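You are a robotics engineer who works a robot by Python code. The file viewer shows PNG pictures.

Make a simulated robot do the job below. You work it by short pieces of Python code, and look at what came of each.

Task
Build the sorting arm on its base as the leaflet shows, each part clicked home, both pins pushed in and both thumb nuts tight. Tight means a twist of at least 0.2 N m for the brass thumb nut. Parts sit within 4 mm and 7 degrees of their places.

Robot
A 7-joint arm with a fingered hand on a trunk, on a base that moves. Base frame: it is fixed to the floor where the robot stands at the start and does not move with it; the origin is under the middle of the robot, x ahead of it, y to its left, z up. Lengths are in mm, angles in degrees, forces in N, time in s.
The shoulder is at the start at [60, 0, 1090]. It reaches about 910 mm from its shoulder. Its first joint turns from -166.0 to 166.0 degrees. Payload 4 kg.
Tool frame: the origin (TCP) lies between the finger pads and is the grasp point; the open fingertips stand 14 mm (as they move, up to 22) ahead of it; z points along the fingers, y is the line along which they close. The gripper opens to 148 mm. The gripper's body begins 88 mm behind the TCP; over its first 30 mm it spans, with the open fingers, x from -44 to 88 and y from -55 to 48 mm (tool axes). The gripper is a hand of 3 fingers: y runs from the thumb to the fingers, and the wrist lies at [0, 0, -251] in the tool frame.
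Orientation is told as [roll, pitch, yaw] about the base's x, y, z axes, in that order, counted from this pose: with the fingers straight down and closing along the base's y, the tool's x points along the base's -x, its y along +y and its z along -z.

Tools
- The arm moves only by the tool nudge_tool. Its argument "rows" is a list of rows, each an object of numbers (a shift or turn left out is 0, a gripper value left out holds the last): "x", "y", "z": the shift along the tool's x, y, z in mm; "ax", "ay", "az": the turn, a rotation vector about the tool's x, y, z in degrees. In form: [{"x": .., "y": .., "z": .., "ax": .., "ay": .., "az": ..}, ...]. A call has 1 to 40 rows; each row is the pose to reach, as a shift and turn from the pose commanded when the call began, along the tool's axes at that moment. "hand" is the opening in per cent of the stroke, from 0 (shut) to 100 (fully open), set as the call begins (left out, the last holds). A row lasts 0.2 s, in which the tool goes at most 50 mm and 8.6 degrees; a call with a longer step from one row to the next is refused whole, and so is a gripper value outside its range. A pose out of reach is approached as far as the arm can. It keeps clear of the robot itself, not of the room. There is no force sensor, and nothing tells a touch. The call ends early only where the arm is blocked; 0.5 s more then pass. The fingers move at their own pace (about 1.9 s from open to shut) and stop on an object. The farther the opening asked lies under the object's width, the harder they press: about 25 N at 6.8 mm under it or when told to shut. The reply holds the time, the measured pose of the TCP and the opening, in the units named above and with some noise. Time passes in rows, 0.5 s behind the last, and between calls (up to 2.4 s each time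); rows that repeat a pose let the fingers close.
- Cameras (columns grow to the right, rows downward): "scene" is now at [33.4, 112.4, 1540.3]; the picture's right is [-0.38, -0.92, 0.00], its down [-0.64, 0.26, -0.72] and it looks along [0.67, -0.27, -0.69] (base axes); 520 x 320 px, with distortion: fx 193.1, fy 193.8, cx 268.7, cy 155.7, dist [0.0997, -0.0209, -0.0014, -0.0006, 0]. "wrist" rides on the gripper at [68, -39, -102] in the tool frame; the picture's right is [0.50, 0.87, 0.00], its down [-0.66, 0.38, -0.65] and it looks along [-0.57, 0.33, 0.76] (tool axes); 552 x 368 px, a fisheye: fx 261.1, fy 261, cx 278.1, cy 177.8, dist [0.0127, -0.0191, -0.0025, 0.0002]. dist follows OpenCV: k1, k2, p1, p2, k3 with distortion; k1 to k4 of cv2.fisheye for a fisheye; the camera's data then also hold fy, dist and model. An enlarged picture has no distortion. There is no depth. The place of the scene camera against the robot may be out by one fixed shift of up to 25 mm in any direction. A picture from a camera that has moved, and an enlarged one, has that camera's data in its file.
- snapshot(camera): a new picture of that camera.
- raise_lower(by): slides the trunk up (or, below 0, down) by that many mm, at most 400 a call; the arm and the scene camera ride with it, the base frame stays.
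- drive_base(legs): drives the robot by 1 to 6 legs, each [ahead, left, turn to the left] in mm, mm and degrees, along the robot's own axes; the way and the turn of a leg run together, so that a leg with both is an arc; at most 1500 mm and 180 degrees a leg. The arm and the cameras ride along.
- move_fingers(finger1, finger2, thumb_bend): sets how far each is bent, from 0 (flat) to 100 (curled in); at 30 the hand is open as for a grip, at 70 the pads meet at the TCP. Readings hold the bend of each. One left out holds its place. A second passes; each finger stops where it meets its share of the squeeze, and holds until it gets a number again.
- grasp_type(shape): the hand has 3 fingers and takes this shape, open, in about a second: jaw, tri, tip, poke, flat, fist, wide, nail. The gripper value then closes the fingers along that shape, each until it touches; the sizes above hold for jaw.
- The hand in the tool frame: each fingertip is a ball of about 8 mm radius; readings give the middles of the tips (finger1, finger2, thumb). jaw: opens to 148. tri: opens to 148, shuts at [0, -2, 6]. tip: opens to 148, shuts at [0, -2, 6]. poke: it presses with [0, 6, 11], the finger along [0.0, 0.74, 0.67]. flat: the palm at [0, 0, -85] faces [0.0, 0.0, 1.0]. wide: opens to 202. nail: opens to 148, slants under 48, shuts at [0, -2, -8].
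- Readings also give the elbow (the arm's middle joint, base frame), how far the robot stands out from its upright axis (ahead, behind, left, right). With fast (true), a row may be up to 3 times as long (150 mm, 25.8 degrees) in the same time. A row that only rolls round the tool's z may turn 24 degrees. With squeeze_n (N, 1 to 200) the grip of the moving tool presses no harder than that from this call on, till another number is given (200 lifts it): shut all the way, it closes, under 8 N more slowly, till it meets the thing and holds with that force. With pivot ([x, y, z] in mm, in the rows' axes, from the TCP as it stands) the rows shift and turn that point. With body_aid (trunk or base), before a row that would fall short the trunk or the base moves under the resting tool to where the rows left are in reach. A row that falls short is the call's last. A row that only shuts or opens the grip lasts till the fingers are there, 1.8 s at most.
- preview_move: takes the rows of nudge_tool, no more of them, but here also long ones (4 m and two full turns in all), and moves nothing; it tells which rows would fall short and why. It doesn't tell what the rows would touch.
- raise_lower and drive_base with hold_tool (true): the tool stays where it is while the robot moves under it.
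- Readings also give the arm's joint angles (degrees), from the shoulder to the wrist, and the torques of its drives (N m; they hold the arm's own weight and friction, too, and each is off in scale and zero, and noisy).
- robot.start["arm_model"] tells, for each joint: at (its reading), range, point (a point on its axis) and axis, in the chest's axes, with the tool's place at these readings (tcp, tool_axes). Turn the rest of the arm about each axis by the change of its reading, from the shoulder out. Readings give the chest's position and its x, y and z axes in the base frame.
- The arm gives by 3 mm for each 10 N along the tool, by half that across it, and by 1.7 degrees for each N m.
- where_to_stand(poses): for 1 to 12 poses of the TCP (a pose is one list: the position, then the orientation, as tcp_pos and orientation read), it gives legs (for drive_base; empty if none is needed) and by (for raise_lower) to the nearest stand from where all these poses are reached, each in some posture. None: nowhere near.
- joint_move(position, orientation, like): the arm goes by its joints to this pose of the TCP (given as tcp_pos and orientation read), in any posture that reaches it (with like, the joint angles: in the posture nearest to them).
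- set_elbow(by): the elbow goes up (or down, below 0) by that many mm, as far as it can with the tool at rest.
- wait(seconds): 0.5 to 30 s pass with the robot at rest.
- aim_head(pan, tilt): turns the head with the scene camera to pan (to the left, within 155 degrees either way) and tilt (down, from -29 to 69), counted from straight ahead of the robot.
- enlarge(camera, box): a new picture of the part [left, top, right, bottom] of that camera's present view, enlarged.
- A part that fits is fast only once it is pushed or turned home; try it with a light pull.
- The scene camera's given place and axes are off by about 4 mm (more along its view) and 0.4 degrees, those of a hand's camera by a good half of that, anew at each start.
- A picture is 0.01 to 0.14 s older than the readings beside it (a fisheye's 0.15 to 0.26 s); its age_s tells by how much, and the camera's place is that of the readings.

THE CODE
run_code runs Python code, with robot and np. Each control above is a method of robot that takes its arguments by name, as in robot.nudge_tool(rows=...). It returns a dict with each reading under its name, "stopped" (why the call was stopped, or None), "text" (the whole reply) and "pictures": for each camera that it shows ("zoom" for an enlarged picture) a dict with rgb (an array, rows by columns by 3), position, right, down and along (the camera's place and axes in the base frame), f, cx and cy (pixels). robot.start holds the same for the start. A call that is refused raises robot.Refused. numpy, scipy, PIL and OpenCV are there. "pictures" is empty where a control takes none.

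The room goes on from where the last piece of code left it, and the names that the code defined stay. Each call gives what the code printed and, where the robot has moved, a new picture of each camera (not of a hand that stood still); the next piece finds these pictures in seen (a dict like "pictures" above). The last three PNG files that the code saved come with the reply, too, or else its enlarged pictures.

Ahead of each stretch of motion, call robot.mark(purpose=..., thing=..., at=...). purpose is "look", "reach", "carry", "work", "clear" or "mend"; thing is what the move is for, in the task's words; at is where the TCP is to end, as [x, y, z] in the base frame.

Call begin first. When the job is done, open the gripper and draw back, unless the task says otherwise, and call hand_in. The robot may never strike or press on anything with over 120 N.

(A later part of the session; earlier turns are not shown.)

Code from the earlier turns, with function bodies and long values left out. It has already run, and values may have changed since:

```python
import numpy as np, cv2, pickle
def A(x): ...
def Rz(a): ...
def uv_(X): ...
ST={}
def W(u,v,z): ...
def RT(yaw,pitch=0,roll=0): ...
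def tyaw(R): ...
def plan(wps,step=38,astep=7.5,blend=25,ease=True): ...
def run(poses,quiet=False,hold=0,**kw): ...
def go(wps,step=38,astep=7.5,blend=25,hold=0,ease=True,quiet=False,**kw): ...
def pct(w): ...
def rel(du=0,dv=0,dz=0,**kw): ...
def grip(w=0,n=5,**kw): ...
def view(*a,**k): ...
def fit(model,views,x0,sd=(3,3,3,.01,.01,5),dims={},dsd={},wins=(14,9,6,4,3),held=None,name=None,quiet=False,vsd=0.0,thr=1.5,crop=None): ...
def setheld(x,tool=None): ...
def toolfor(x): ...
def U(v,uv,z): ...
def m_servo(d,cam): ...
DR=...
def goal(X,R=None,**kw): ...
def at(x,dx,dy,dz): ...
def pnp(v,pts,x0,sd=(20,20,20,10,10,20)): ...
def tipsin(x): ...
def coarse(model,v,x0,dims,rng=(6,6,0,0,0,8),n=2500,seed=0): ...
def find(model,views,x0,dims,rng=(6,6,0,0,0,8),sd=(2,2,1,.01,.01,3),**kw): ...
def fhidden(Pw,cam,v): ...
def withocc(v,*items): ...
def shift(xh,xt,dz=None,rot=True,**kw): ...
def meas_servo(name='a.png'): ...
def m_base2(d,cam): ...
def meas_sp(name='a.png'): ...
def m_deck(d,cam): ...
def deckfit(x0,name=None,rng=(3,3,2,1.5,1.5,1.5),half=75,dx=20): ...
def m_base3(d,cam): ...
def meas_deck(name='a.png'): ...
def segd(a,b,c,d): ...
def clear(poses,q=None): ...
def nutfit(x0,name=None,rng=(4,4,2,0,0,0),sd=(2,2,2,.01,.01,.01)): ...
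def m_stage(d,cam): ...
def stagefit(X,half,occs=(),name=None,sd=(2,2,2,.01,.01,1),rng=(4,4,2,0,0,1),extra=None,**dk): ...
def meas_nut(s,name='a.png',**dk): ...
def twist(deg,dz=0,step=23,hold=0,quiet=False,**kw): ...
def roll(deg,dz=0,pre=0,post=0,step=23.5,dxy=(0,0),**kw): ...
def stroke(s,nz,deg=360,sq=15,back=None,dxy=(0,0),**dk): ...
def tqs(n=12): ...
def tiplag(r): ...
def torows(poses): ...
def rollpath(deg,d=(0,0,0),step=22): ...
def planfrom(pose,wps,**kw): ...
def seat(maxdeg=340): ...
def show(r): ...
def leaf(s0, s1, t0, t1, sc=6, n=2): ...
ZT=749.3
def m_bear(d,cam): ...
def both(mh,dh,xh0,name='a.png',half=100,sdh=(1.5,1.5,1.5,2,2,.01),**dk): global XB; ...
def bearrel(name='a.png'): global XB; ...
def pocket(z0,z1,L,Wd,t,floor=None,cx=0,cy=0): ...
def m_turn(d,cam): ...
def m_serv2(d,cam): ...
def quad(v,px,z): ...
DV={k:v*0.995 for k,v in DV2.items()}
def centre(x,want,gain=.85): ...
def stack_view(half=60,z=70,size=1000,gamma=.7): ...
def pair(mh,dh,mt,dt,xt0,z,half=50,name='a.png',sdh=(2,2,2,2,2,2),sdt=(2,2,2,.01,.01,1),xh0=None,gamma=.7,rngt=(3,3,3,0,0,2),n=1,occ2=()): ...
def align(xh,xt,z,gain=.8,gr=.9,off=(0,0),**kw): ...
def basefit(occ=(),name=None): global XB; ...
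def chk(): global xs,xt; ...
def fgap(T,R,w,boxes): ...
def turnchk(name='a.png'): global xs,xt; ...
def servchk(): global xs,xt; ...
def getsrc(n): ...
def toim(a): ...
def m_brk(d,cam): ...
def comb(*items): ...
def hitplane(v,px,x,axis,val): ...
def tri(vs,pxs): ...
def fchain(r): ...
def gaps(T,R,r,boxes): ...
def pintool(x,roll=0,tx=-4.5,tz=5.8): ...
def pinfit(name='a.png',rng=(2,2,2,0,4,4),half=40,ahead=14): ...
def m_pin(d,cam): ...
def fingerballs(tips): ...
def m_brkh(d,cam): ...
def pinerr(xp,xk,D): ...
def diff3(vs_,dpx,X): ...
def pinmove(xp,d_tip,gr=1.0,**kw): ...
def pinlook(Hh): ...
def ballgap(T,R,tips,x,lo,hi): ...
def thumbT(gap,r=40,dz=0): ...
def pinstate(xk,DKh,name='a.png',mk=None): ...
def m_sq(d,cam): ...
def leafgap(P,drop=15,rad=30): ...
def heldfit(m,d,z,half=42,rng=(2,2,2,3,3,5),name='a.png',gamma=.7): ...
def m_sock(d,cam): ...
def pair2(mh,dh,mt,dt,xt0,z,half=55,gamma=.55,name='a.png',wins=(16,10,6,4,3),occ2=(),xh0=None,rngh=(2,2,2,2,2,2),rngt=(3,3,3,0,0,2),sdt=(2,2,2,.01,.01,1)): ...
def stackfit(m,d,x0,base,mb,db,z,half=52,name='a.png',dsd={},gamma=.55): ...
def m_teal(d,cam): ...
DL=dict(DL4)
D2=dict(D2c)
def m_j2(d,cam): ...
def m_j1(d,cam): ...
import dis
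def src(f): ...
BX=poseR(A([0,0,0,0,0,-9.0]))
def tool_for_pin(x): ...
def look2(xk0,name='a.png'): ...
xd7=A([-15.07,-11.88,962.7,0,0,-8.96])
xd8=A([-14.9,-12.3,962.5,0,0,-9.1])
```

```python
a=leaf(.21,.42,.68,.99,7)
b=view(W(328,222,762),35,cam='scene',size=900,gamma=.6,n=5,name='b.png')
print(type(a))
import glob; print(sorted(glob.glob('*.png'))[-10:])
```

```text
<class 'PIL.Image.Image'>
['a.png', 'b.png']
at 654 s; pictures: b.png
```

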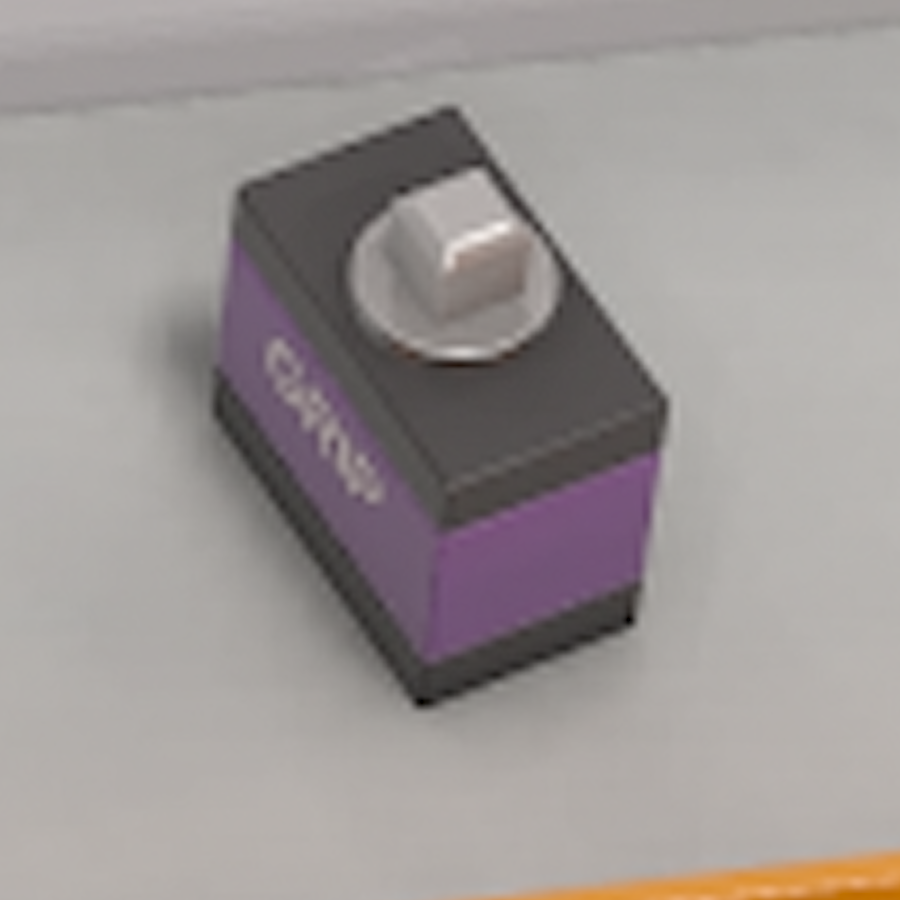

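```python
vps=b
print(DR)
dis.dis(leaf) if False else None
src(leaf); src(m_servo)
a=leaf(.21,.42,.68,.99,7); a.save('a.png')
c=leaf(.40,.61,.68,.99,7); c.save('c.png'); print(a.size)
```

```text
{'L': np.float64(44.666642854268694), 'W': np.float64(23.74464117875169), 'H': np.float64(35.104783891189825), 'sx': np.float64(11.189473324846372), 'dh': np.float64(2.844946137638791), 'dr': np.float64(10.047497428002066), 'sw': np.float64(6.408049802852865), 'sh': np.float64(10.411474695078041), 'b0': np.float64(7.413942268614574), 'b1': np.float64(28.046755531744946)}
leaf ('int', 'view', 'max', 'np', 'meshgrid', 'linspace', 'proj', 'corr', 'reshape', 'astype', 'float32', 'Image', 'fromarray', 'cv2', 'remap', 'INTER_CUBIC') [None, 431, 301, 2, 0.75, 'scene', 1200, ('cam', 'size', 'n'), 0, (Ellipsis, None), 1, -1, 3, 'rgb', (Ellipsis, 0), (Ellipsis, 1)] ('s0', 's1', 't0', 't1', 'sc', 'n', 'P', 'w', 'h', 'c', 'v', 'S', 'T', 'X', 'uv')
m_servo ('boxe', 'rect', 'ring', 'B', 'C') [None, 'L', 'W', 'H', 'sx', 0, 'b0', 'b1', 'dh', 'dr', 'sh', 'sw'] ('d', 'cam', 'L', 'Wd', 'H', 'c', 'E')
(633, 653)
at 661 s; pictures: a.png, c.png
```

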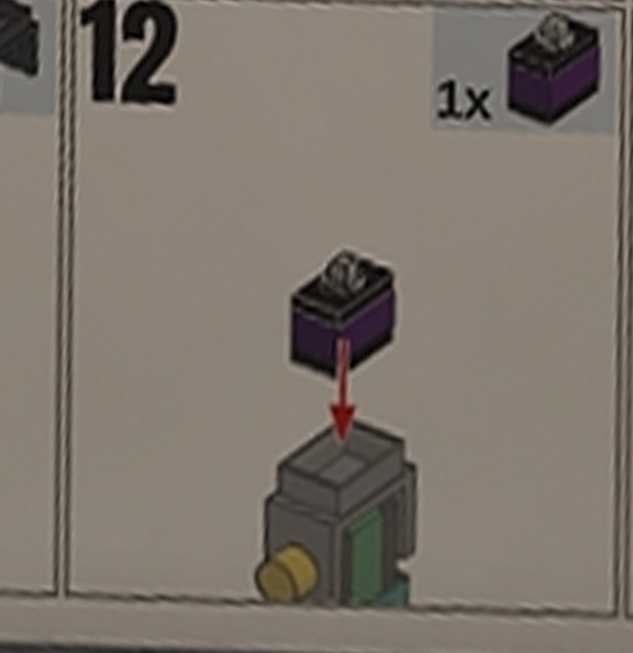

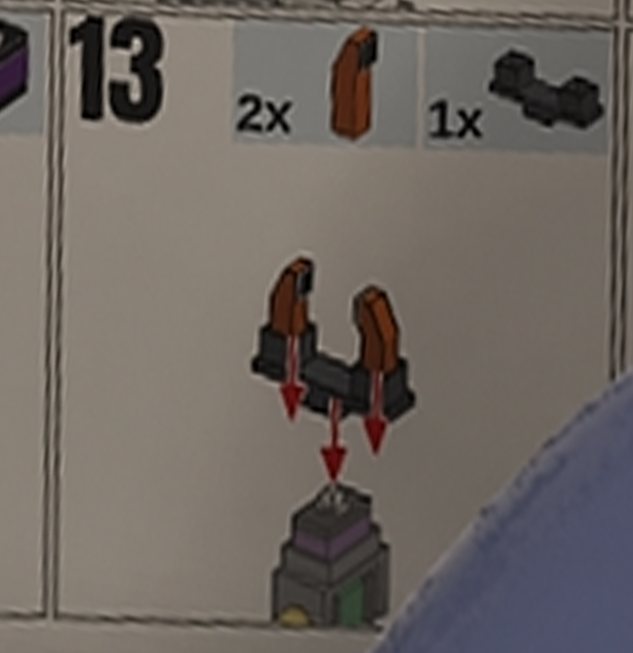

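```python
bot=[quad(vps,p,ZT) if False else U(vps,p,ZT) for p in [(215,412),(420,708),(633,622)]]
bot=[A(p) for p in bot]; print(bot)
b0,b1,b2=[uv_(p) if abs(p[0])>500 else p for p in bot]
print(np.linalg.norm(b0-b1),np.linalg.norm(b2-b1)); c=(b0+b2)/2; yw=np.degrees(np.arctan2(*(b0-b1)[[1,0]])); print(c,yw)
DS=dict(L=33,W=19.5,H=25,sx=0,dh=2.5,dr=8,sw=6.4,sh=9.5,b0=5,b1=20)
xs,DS=fit(m_servo,[vps],[c[0],c[1],ZT,0,0,yw],sd=(3,3,.01,.01,.01,4),dims=DS,dsd=dict(L=3,W=3,H=4,sx=2,dh=1,dr=2,sw=1,sh=2,b0=2,b1=3),wins=(40,25,14,9,6,4),name='a.png')
print(xs,DS)
```

```text
[array([344.4 , 236.35, 749.3 ]), array([312.91, 226.5 , 749.3 ]), array([318.86, 208.1 , 749.3 ])]
32.992836294578865 19.34370007241986
[331.63 222.22 749.3 ] 17.354722293947674
fit [331.57 222.33 749.3    0.    -0.    17.56] +- [1.6  1.37 0.01 0.01 0.01 0.2 ] {'L': 33.52, 'W': 19.51, 'H': 27.33, 'sx': -0.18, 'dh': 2.38, 'dr': 8.1, 'sw': 6.7, 'sh': 10.33, 'b0': 5.73, 'b1': 21.96} n [240] rms 0.79 voff [-0.02  0.03  0.02]
[331.57 222.33 749.3    0.    -0.    17.56] {'L': np.float64(33.51971505463339), 'W': np.float64(19.506336005874676), 'H': np.float64(27.332427517691823), 'sx': np.float64(-0.1822544757702377), 'dh': np.float64(2.377088724401908), 'dr': np.float64(8.102464953942134), 'sw': np.float64(6.698216876038075), 'sh': np.float64(10.328732077547738), 'b0': np.float64(5.7265126764478085), 'b1': np.float64(21.962731676199375)}
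at 661 s; pictures: a.png
```

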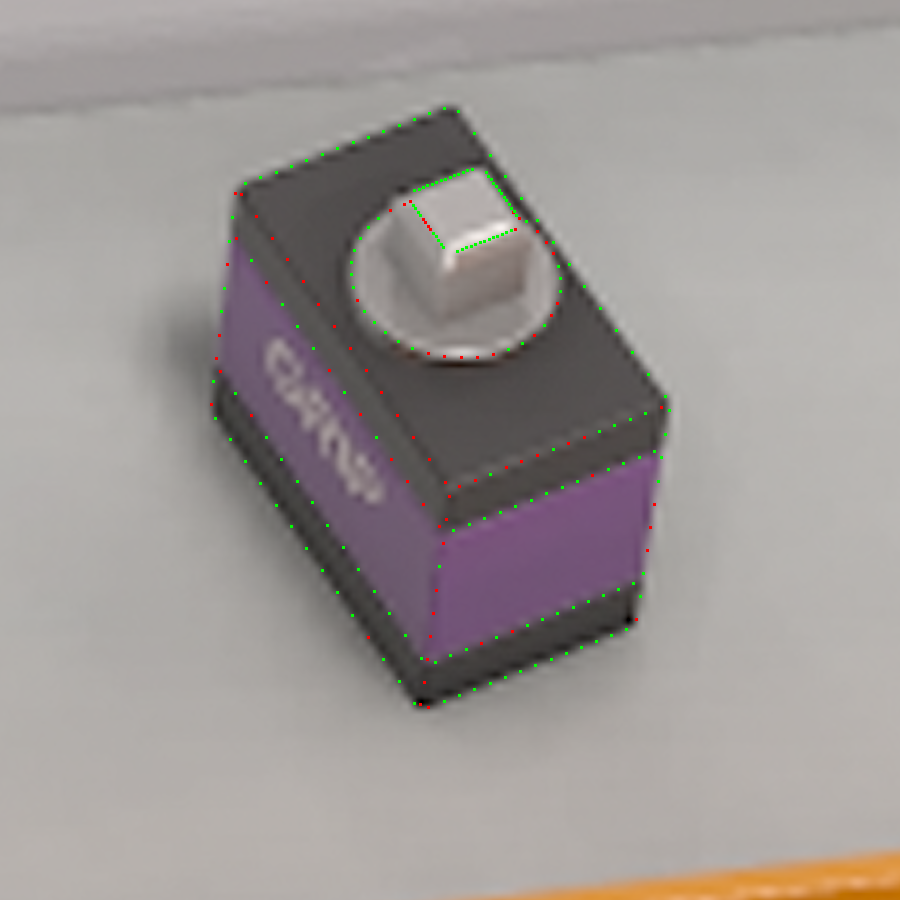

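```python
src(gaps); print(fchain(33))
Rp=RT(270+17.5); Tp=W(*at(xs,-4.5,0,27.8)[:3]); print(uv_(Tp))
wps=[(ST['cT']+A([0,0,62]),RT(261)),(W(110,50,1030),RT(270)),(W(290,185,900),Rp),(Tp+A([0,0,45]),Rp)]
P=plan(wps,step=42,blend=30); print(len(P)); clear(P); print(leafgap(P))
for r in (33,19):
    ch=fchain(r)
try:
    print(gaps(Tp,Rp,33,{'wall':((397,0,0),(450,900,2000)),'box':((160,142,749),(261,390,793))}))
except Exception as e: print(e)
```

```text
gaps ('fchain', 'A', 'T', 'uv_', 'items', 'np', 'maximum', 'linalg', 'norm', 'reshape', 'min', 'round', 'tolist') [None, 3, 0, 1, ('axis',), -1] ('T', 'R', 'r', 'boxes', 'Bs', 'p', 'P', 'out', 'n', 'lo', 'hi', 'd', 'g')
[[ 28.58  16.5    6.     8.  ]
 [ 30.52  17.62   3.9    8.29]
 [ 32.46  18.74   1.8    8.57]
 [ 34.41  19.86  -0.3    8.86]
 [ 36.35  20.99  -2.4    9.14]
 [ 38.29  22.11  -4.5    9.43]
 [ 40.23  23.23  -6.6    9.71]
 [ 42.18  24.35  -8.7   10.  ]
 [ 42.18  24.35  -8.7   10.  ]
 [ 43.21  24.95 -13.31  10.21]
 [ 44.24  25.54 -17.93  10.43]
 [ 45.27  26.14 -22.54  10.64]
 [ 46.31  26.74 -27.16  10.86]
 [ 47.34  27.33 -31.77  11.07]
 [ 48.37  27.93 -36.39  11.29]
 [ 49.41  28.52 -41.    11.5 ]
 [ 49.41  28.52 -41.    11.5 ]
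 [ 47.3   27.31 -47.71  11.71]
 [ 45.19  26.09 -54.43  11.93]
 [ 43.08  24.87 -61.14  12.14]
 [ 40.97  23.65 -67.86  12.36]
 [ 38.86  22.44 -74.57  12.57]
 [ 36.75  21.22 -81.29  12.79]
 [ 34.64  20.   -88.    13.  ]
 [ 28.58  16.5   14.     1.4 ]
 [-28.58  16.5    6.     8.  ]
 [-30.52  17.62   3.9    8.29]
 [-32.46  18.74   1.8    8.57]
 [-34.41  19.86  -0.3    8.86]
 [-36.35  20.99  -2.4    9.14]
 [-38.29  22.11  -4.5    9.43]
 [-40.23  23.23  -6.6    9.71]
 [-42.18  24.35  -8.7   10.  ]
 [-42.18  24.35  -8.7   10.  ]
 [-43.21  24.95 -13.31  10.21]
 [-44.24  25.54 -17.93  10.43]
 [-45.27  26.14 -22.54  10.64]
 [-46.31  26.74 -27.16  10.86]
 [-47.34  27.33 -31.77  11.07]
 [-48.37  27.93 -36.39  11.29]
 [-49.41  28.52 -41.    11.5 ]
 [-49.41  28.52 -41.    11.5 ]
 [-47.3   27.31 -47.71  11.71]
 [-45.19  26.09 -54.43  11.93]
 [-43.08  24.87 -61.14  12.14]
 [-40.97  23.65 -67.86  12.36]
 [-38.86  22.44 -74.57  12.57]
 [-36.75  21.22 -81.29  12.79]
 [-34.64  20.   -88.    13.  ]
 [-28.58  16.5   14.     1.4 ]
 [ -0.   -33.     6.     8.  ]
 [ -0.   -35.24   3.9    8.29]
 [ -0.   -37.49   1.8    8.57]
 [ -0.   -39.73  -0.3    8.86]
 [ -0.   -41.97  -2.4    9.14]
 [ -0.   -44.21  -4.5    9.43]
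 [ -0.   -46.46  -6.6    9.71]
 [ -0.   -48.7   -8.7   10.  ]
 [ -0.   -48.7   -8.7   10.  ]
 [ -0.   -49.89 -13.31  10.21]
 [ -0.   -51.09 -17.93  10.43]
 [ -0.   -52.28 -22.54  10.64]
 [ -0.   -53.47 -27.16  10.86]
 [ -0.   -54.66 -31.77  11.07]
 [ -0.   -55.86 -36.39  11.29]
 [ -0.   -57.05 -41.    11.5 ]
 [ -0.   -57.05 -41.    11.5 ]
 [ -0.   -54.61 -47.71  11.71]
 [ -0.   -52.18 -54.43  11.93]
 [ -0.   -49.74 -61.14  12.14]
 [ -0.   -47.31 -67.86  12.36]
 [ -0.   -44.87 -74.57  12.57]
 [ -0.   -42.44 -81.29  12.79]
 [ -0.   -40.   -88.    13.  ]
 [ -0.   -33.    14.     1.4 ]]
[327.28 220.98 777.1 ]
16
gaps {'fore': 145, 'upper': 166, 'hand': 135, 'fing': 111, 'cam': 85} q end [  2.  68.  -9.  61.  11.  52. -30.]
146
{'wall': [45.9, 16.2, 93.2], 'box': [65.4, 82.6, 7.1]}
at 661 s; pictures: none, as the robot has not moved
```

```python
robot.mark(purpose='clear',thing='second pin',at=(ST['cT']+A([0,0,62])).tolist())
P0=[(ST['cT'],ST['cR'])]*3+plan([(ST['cT']+A([0,0,40]),RT(261))],step=25,ease=False)
run(P0,hand=pct(46),squeeze_n=30)
robot.mark(purpose='reach',thing='purple grip servo',at=Tp.tolist())
wps=[(ST['cT']+A([0,0,26]),RT(261)),(W(110,50,1030),RT(270)),(W(290,185,900),Rp),(Tp+A([0,0,40]),Rp)]
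go(wps,step=42,blend=30,hold=2)
v=view(W(*at(xs,0,0,15)[:3]),42,size=1000,gamma=.6,n=2)
xs2,DS2=find(m_servo,[v],xs,DS,rng=(5,5,0,0,0,4),sd=(3,3,.5,.01,.01,3),name='a.png')
print(xs2,tipsin(xs2))
```

```text
t664 uvz [ -40.38   -8.72 1019.23] rpy [  0.13   0.31 -98.91] err [ 0.06  1.93 -2.37] [ 0.28 -0.18  0.09] w 44.8 q [ 30  16 -26 119  10  47 -53] elb [-170  214 1468] chest z 1151.9
t667 uvz [328.53 220.73 817.48] rpy [  0.13   0.01 -72.64] err [ 1.25 -0.25  0.38] [ 0.05 -0.12 -0.14] w 45.1 q [  3  68  -8  60   9  52 -29] elb [  56  268 1240] chest z 1151.9
fit [330.89 221.49 748.77   0.    -0.    17.87] +- [0.08 0.07 0.2  0.01 0.01 0.16] {} n [238] rms 0.86
[330.89 221.49 748.77   0.    -0.    17.87] [[ 12.97  25.87  62.45]
 [ 12.08 -27.73  62.23]
 [-33.47  -0.32  62.83]]
at 667 s; pictures: scene, wrist, a.png
```

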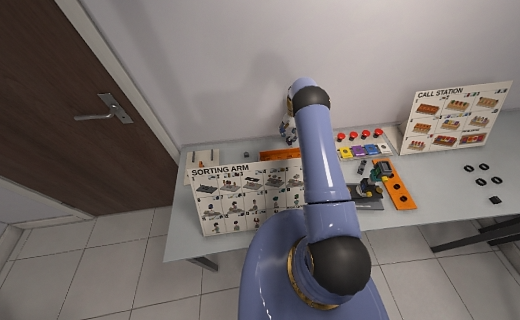

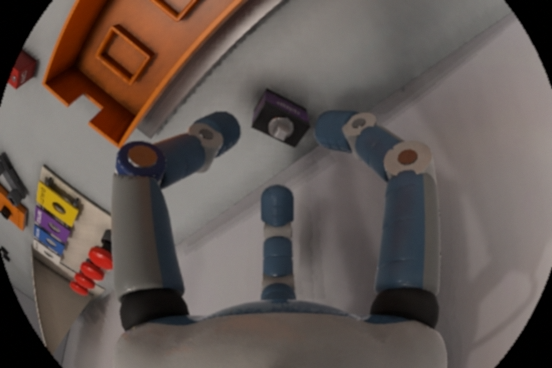

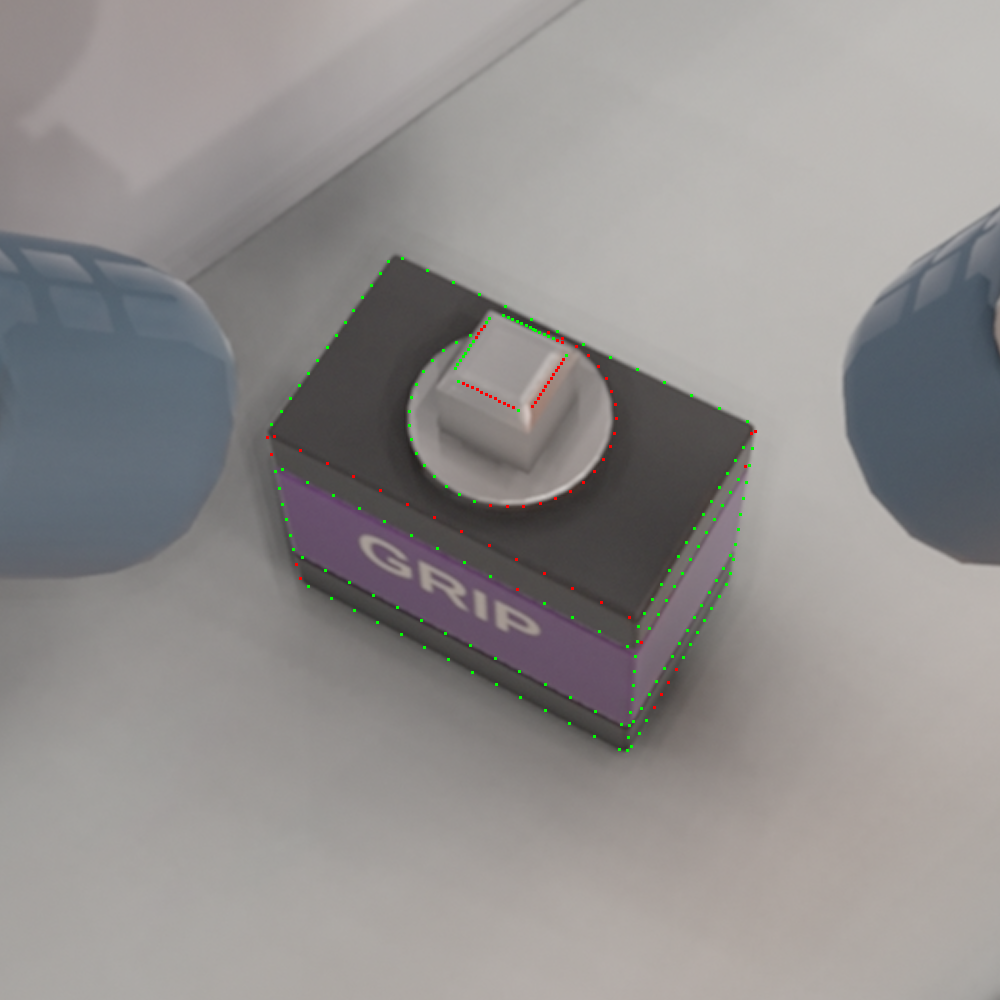

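```python
xs3,DS=fit(m_servo,[v,vps],xs2,sd=(2,2,.7,.01,.01,2),dims=DS,dsd=dict(L=.5,W=.5,H=1,dh=.5,dr=.5,sw=.5,sh=1,b0=1,b1=1),wins=(9,6,4,3),vsd=2.0)
DS['sx']=0.0
xs2,_=fit(m_servo,[v],xs2,sd=(2,2,1,.01,.01,2),dims=DS,wins=(9,6,4,3))
goal(at(xs2,-4.5,0,27.8)[:3],RT(270+xs2[5]),step=18,hold=2)
v=view(W(*at(xs2,0,0,18)[:3]),42,size=1000,gamma=.6,n=2)
xs4,_=find(m_servo,[v],xs2,DS,rng=(3,3,2,0,0,2),sd=(2,2,2,.01,.01,2),name='a.png')
print(xs4,tipsin(xs4),Rz(-xs4[5])@(uv_(ST['T'])-xs4[:3]))
```

```text
fit [331.21 221.71 748.77  -0.    -0.    17.76] +- [1.16 1.05 0.66 0.01 0.01 0.13] {'L': 33.72, 'W': 19.76, 'H': 27.0, 'dh': 2.63, 'dr': 7.98, 'sw': 6.32, 'sh': 10.84, 'b0': 6.01, 'b1': 22.05} n [260, 143] rms 0.69 voff [-0.1  -0.39 -0.4   0.24  0.33  0.23]
fit [331.11 221.3  748.36  -0.    -0.    17.82] +- [0.08 0.08 0.2  0.01 0.01 0.15] {} n [259] rms 0.71
t668 uvz [328.01 219.67 778.42] rpy [ -0.01   0.23 -72.13] err [ 2.44 -0.5   2.63] [0.21 0.08 0.05] w 45.1 q [  3  74  -7  57   9  49 -29] elb [  65  264 1210] chest z 1151.9
fit [331.21 221.12 750.5   -0.    -0.    17.88] +- [0.08 0.07 0.14 0.01 0.01 0.16] {} n [247] rms 0.67
[331.21 221.12 750.5   -0.    -0.    17.88] [[ 11.71  25.62  21.72]
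 [ 11.31 -27.98  21.31]
 [-34.49  -0.98  22.13]] [-3.49 -0.41 27.92]
at 669 s; pictures: scene, wrist, a.png
```

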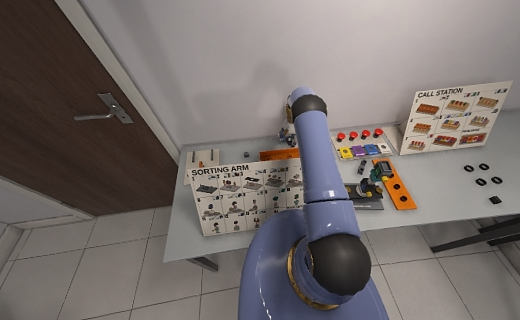

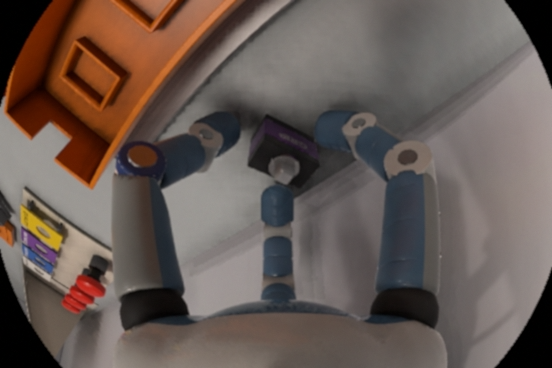

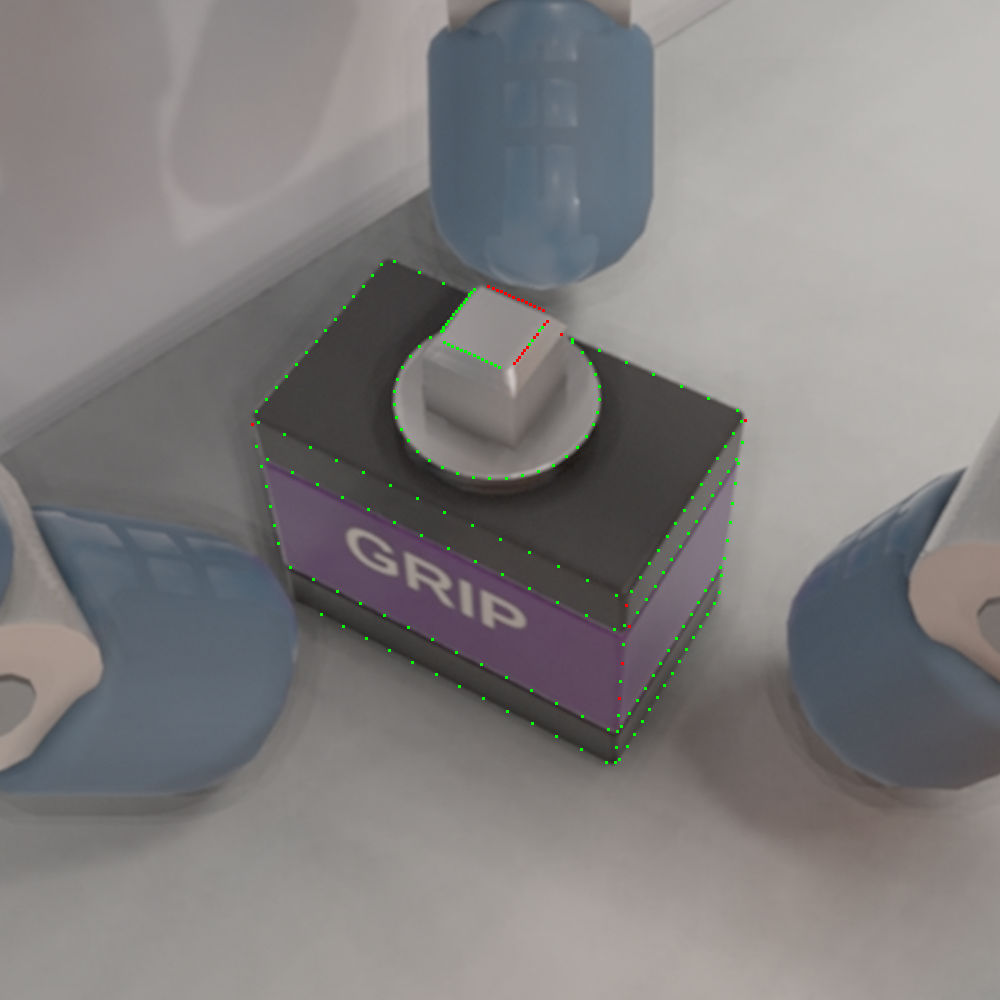

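```python
grip(13.5,5,squeeze_n=13)
setheld(xs4)
heldfit(m_servo,DS,18)
```

```text
t670 uvz [328.2  219.76 778.58] rpy [  0.03   0.2  -72.12] err [ 2.62 -0.41  2.79] [0.2  0.03 0.06] w 21.1 q [  3  74  -7  58   9  49 -29] elb [  65  264 1210] chest z 1151.9
   tips [[14.6, 8.7, 6.2], [-15.2, 7.5, 4.7], [-0.3, -16.0, 4.7]] [65.0, 65.0, 64.0]
held [ 0.28  3.27 28.09]
fit [334.15 221.01 752.51  -2.28  -0.29  17.3 ] +- [0.15 0.15 0.2  0.24 0.19 0.32] {} n [177] rms 0.68
[[2.4, 14.5, 20.5], [1.5, -15.4, 20.7], [-22.2, -0.7, 21.2]] [[14.6, 8.7, 6.2], [-15.2, 7.5, 4.7], [-0.3, -16.0, 4.7]]
held [-0.73  6.04 26.07]
at 670 s; pictures: scene, wrist, a.png
```

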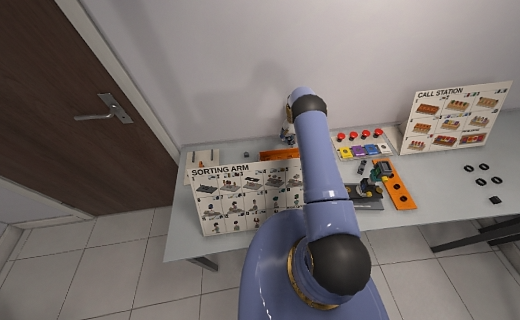

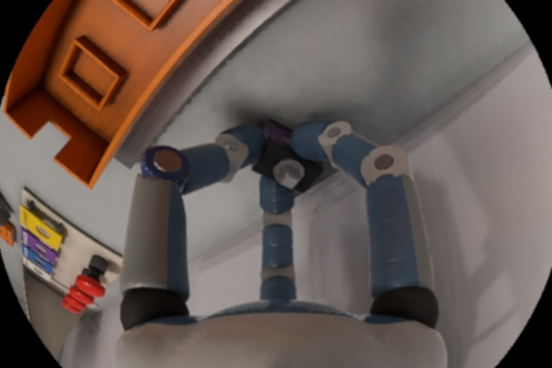

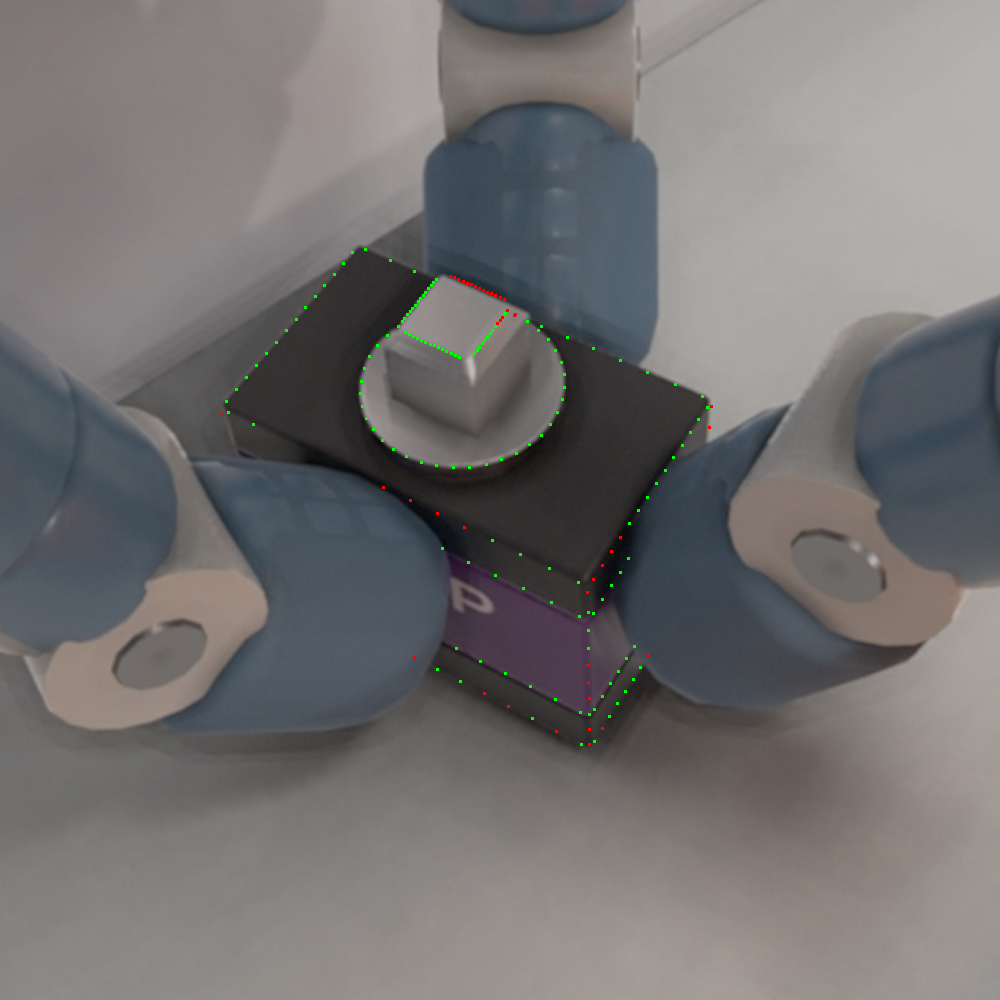

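```python
xt=np.r_[at(xd8,0,0,48+10)[:3],0,0,xd8[5]]
Tg,Rg=toolfor(xt); print(uv_(Tg),tyaw(Rg))
wps=[(ST['cT']+A([-3,0,55]),ST['cR']),(W(170,95,1040),RT(274)),(Tg+A([25,12,22]),Rg),(Tg+A([-1.5,-1,0.5]),Rg)]
P=plan(wps,step=40,blend=30); print(len(P)); clear(P); print(leafgap(P))
robot.mark(purpose='carry',thing='purple grip servo',at=(Tg-A([0,0,22])).tolist())
run(P,hold=2)
xh,xt_=pair2(m_servo,DS,m_brkh,D2,xd8,50,half=52)[:2]
```

```text
[ -21.13  -11.76 1046.53] [  0.45   2.46 -98.5 ]
16
gaps {'fore': 127, 'upper': 150, 'hand': 143, 'fing': 115, 'cam': 99} q end [ 31.  16. -24. 114.  10.  54. -52.]
143
t674 uvz [ -22.37  -12.79 1046.42] rpy [  0.62   2.45 -98.4 ] err [ 0.16  0.11 -0.61] [-0.03 -0.17  0.1 ] w 20.5 q [ 31  16 -24 113  11  54 -53] elb [-173  213 1466] chest z 1151.9
fit [ -15.71  -13.38 1020.52    0.28    0.88   -8.65] +- [0.12 0.18 0.21 0.28 0.19 0.36] {} n [175] rms 0.75
fit [-16.64 -12.16 963.76   0.    -0.    -8.93] +- [0.08 0.17 0.5  0.01 0.01 0.15] {} n [188] rms 0.62
held-target [ 1.11 -1.07 56.75] rot [0.28 0.88 0.28] J [-0.76, -11.45, -0.45, -5.16, -0.05, 0.03, 0.06]
held [-0.72  6.39 25.97]
at 674 s; pictures: scene, wrist, a.png
```

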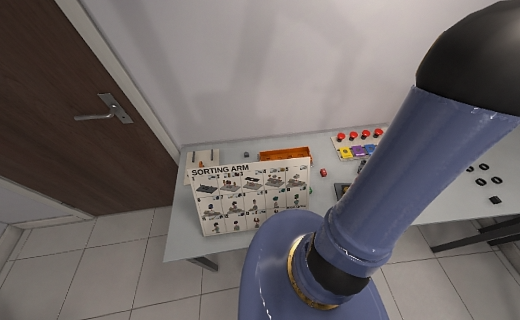

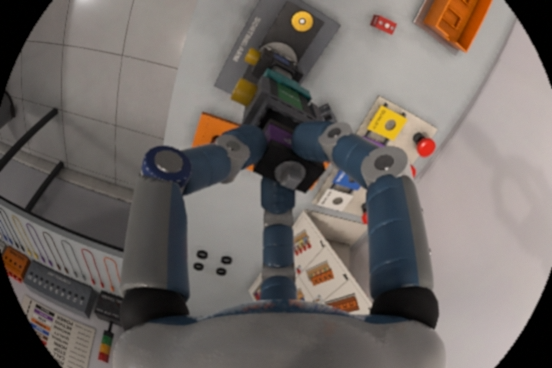

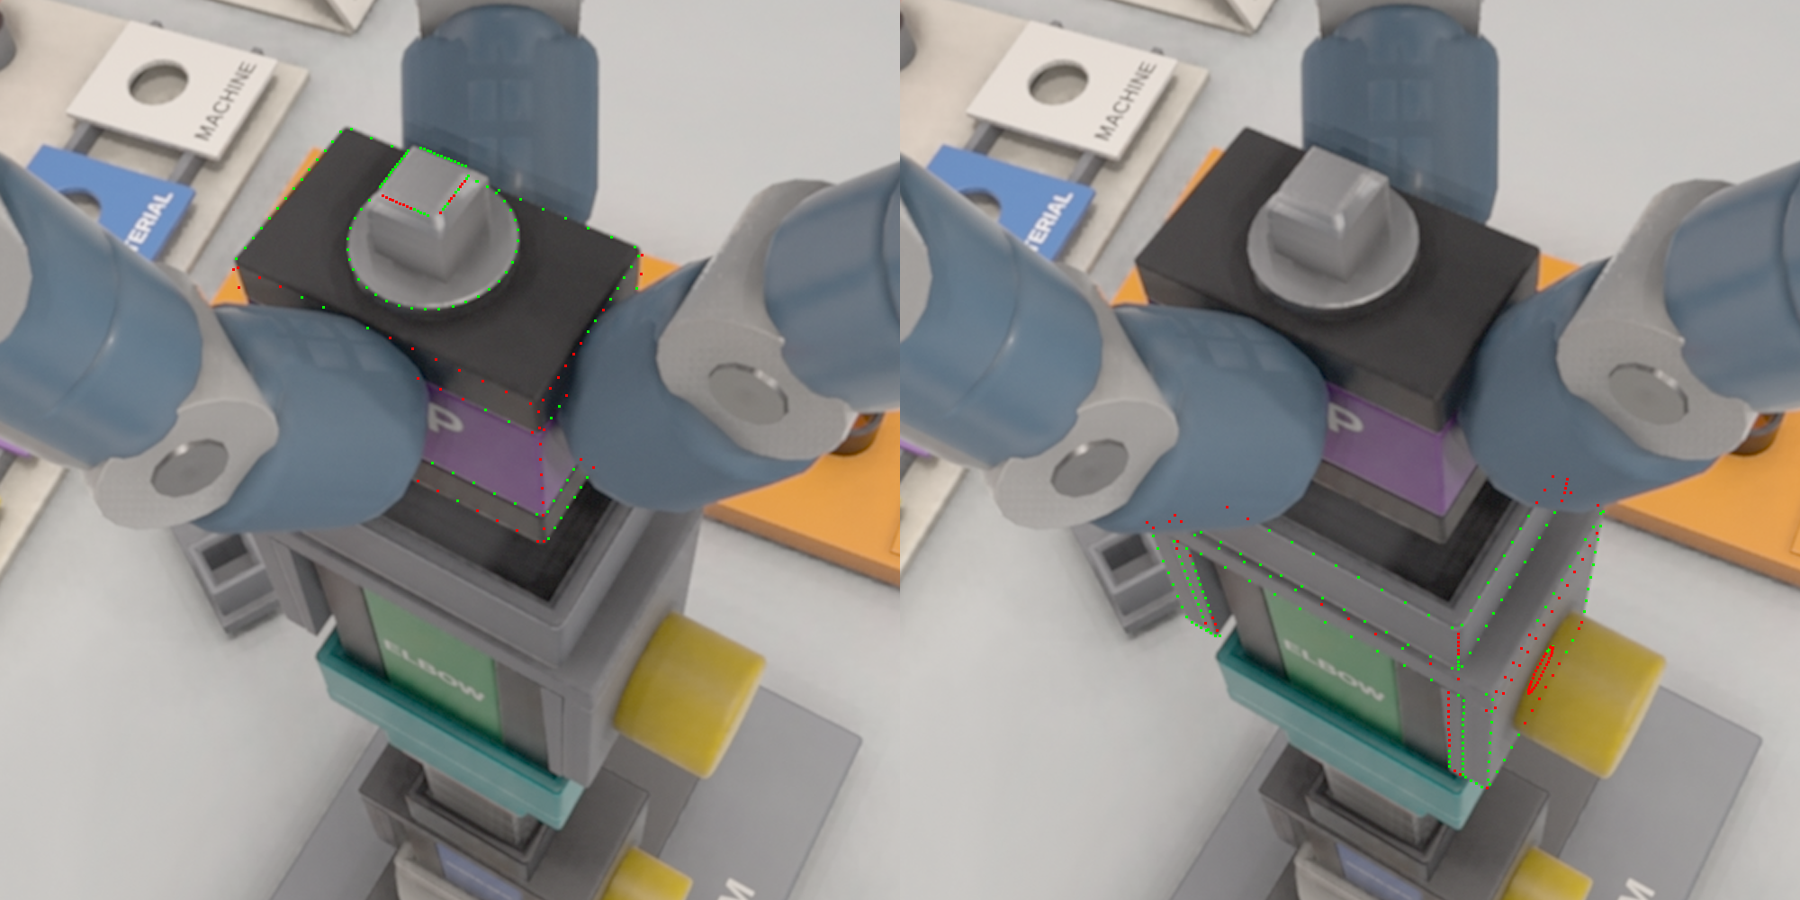

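```python
align(xh,xt_,49.8,gain=0.8)
xh,xt_=pair2(m_servo,DS,m_brkh,D2,xt_,46,half=48)[:2]
```

```text
t675 uvz [ -22.84  -11.18 1039.83] rpy [  1.52   2.49 -98.86] err [ 0.78  0.59 -0.15] [ 0.12 -0.28 -0.15] w 20.4 q [ 31  16 -24 115  12  52 -53] elb [-170  212 1467] chest z 1151.9
fit [ -15.59  -11.91 1013.98    0.43   -0.35   -9.27] +- [0.11 0.17 0.21 0.27 0.18 0.35] {} n [179] rms 0.8
fit [-15.95 -12.6  964.     0.    -0.    -9.01] +- [0.1  0.2  0.53 0.01 0.01 0.17] {} n [164] rms 0.77
held-target [ 0.25  0.74 49.98] rot [ 0.43 -0.35 -0.26] J [-0.14, -10.93, -0.34, -5.4, 0.07, 0.04, 0.04]
held [-0.73  6.59 26.03]
at 675 s; pictures: scene, wrist, a.png
```

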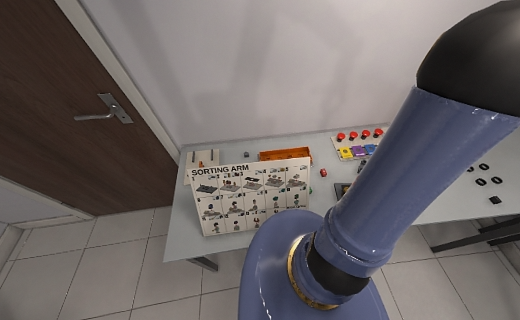

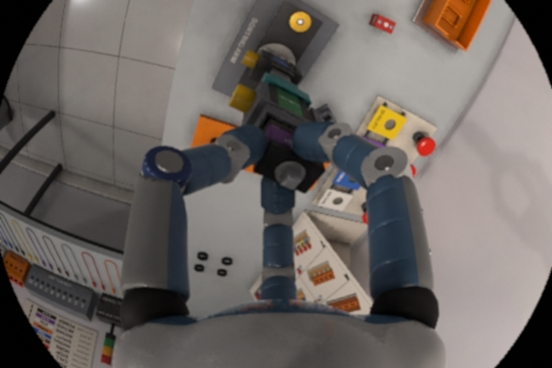

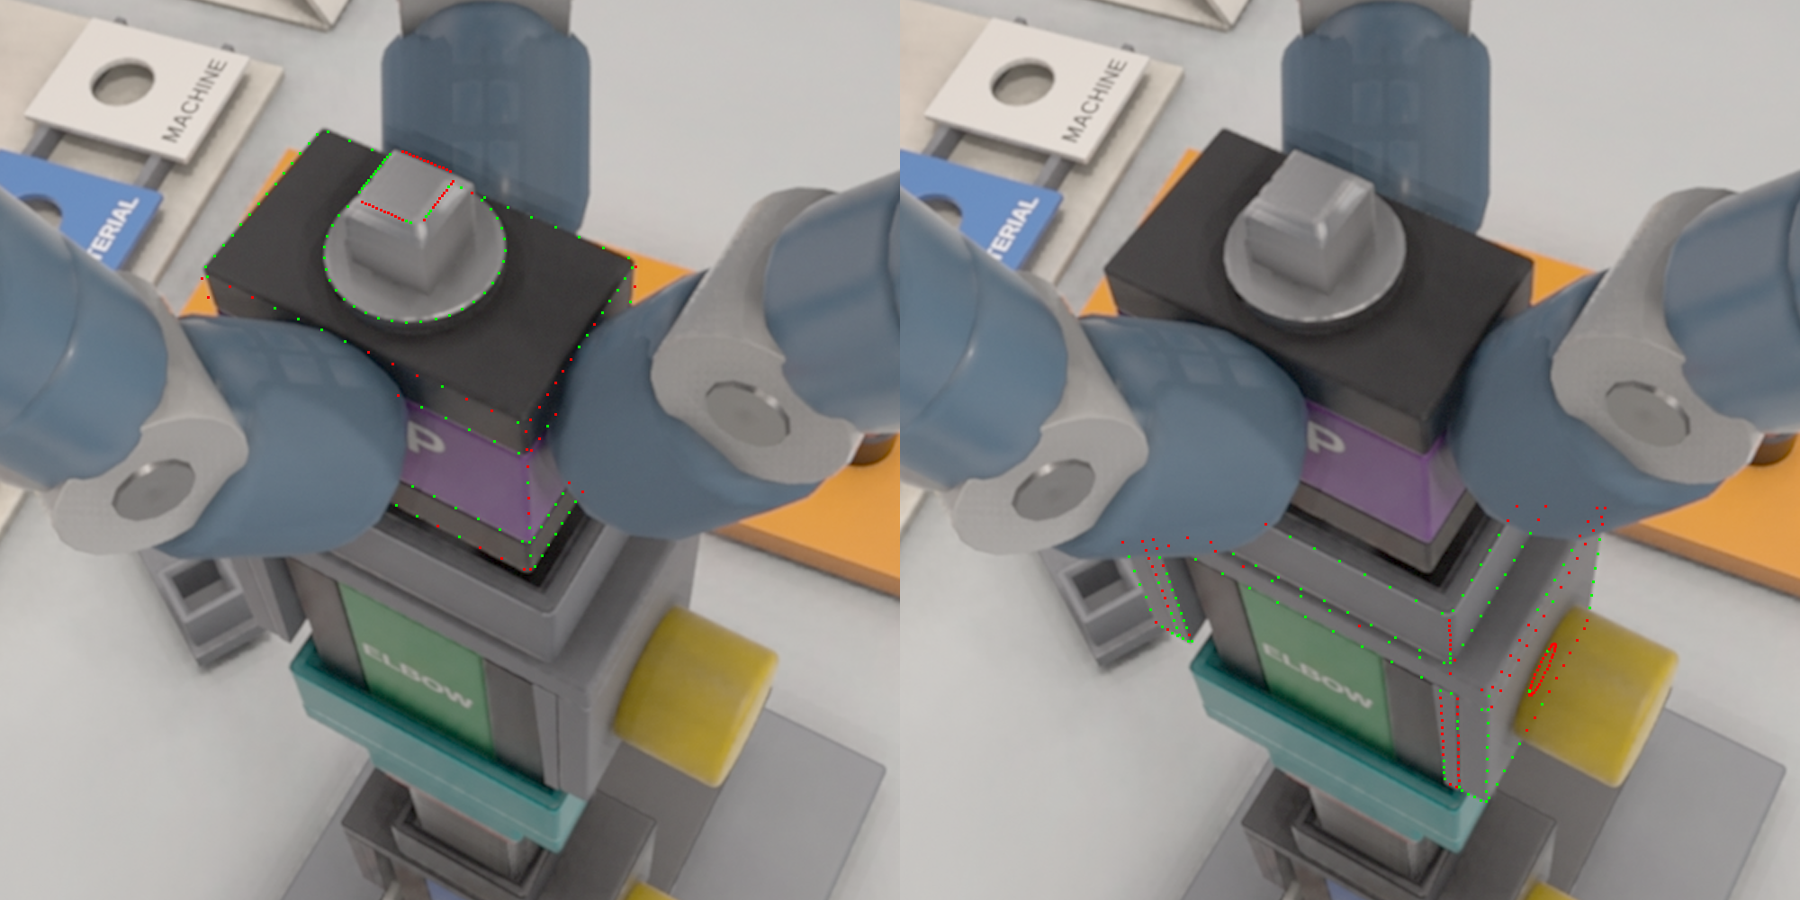

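```python
go([(ST['cT']+BX@A([-0.2,-0.6,-7.5]),ST['cR'])],step=2.5,hold=2)
xh,xt_=pair2(m_servo,DS,m_brkh,D2,xt_,46,half=48)[:2]
```

```text
t677 uvz [ -24.8   -11.22 1031.23] rpy [  1.44   2.43 -98.84] err [-0.88  1.11 -1.25] [ 0.07 -0.18 -0.13] w 20.5 q [ 32  16 -24 116  12  51 -54] elb [-169  210 1465] chest z 1151.9
fit [ -17.35  -12.71 1005.1    -0.72   -0.14   -8.92] +- [0.2  0.3  0.28 0.36 0.27 0.34] {} n [154] rms 0.69
fit [-16.8  -12.34 960.62   0.    -0.    -8.48] +- [0.12 0.22 0.61 0.01 0.01 0.2 ] {} n [130] rms 0.69
held-target [-0.49 -0.45 44.48] rot [-0.72 -0.14 -0.43] J [-0.14, -11.68, -0.51, -4.77, 0.03, 0.08, 0.02]
held [-1.43  6.93 26.27]
at 677 s; pictures: scene, wrist, a.png
```

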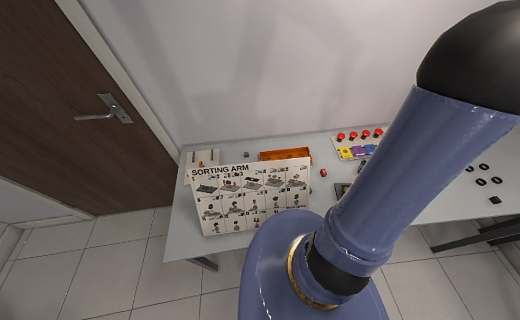

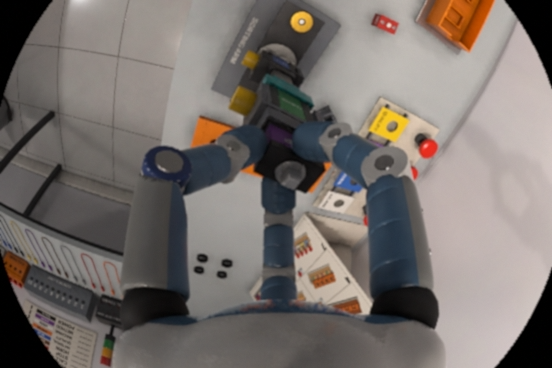

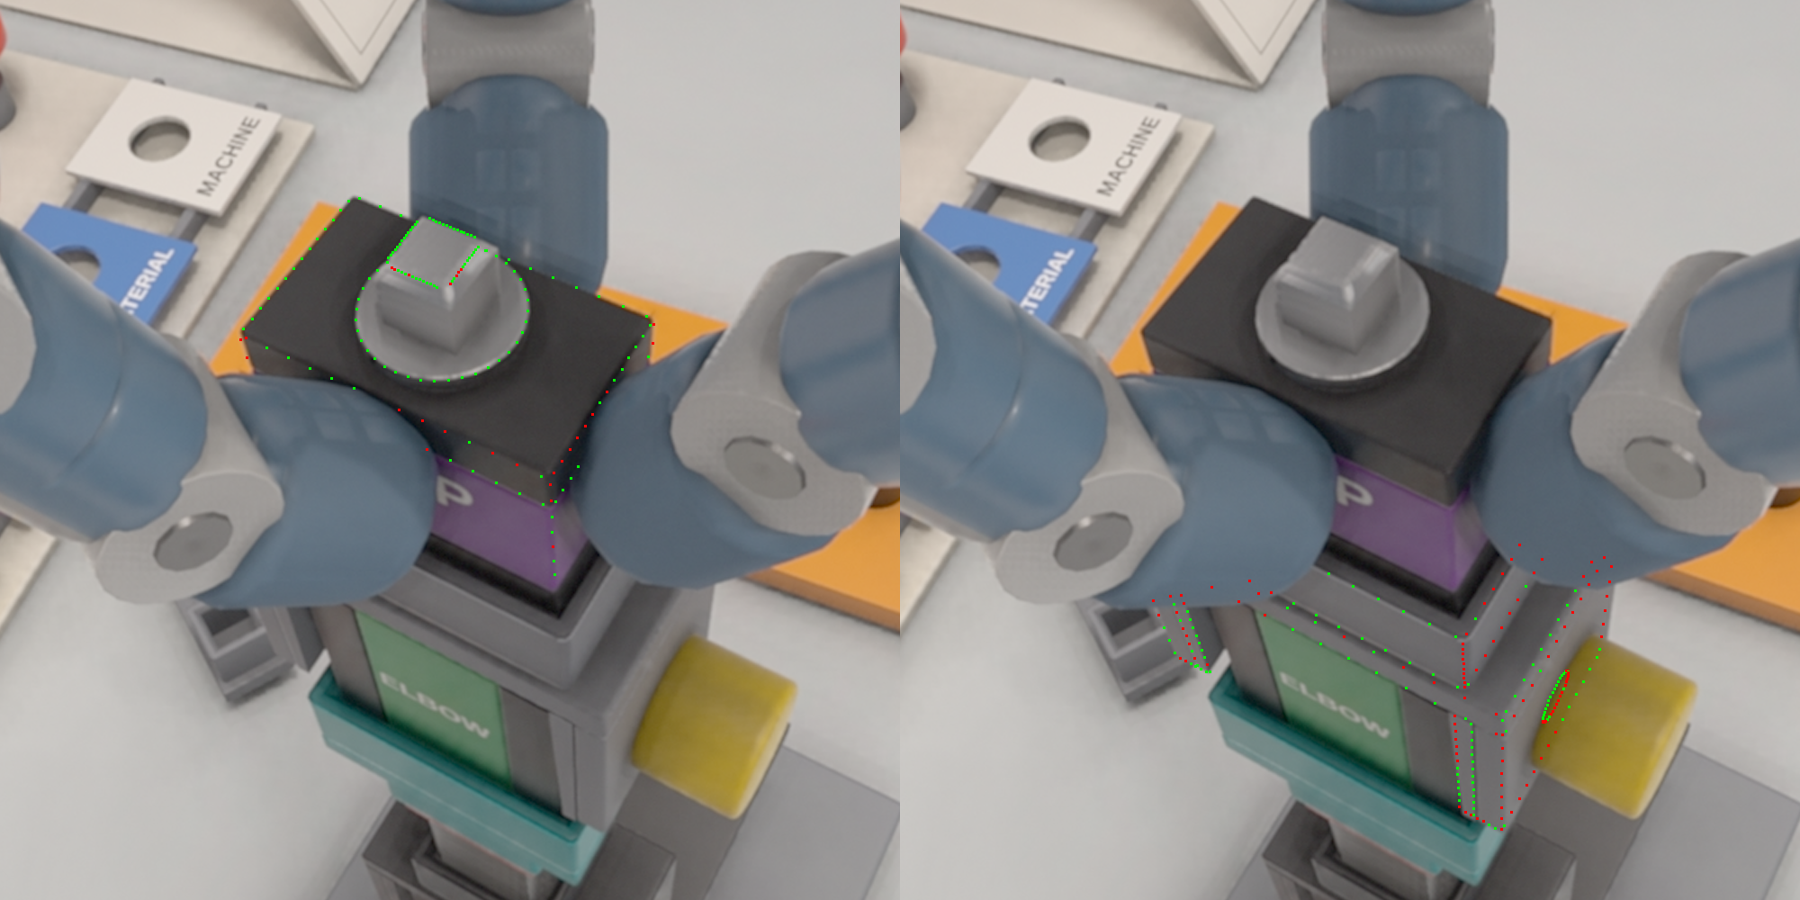

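```python
robot.mark(purpose='work',thing='purple grip servo',at=(ST['T']-A([0,0,8])).tolist())
rel(dz=-9,step=3,hold=1); print(ST['r']['joint torques'])
rel(dz=-5,step=2,hold=2); print(ST['r']['joint torques'])
xh,xt_=pair2(m_servo,DS,m_brkh,D2,A([-16.2,-12.4,962.5,0,0,-8.9]),46,half=48)[:2]
```

```text
t678 uvz [ -23.95  -12.03 1024.13] rpy [  1.46   2.44 -98.82] err [-0.03  0.3   0.65] [ 0.08 -0.21 -0.12] w 20.5 q [ 32  17 -24 116  13  49 -54] elb [-164  205 1465] chest z 1151.9
[0.02, -10.64, -0.21, -4.27, -0.05, 0.06, 0.05]
t680 uvz [ -22.81  -11.5  1022.81] rpy [  1.84   2.26 -98.8 ] err [1.11 0.84 4.33] [-0.16 -0.55 -0.11] w 21.7 q [ 32  17 -24 116  13  49 -55] elb [-164  205 1465] chest z 1152.7
[-0.37, -5.8, 0.03, -1.0, -0.14, 0.14, 0.05]
fit [-15.19 -13.2  997.27  -1.4   -0.44  -8.92] +- [0.22 0.32 0.29 0.37 0.29 0.35] {} n [145] rms 0.72
fit [-14.86 -12.35 961.06  -0.    -0.    -8.65] +- [0.14 0.27 0.68 0.01 0.01 0.23] {} n [126] rms 0.76
held-target [-0.2  -0.89 36.21] rot [-1.4  -0.44 -0.27] J [-0.37, -5.8, 0.03, -1.0, -0.14, 0.14, 0.05]
held [-1.53  6.97 25.74]
at 680 s; pictures: scene, wrist, a.png
```

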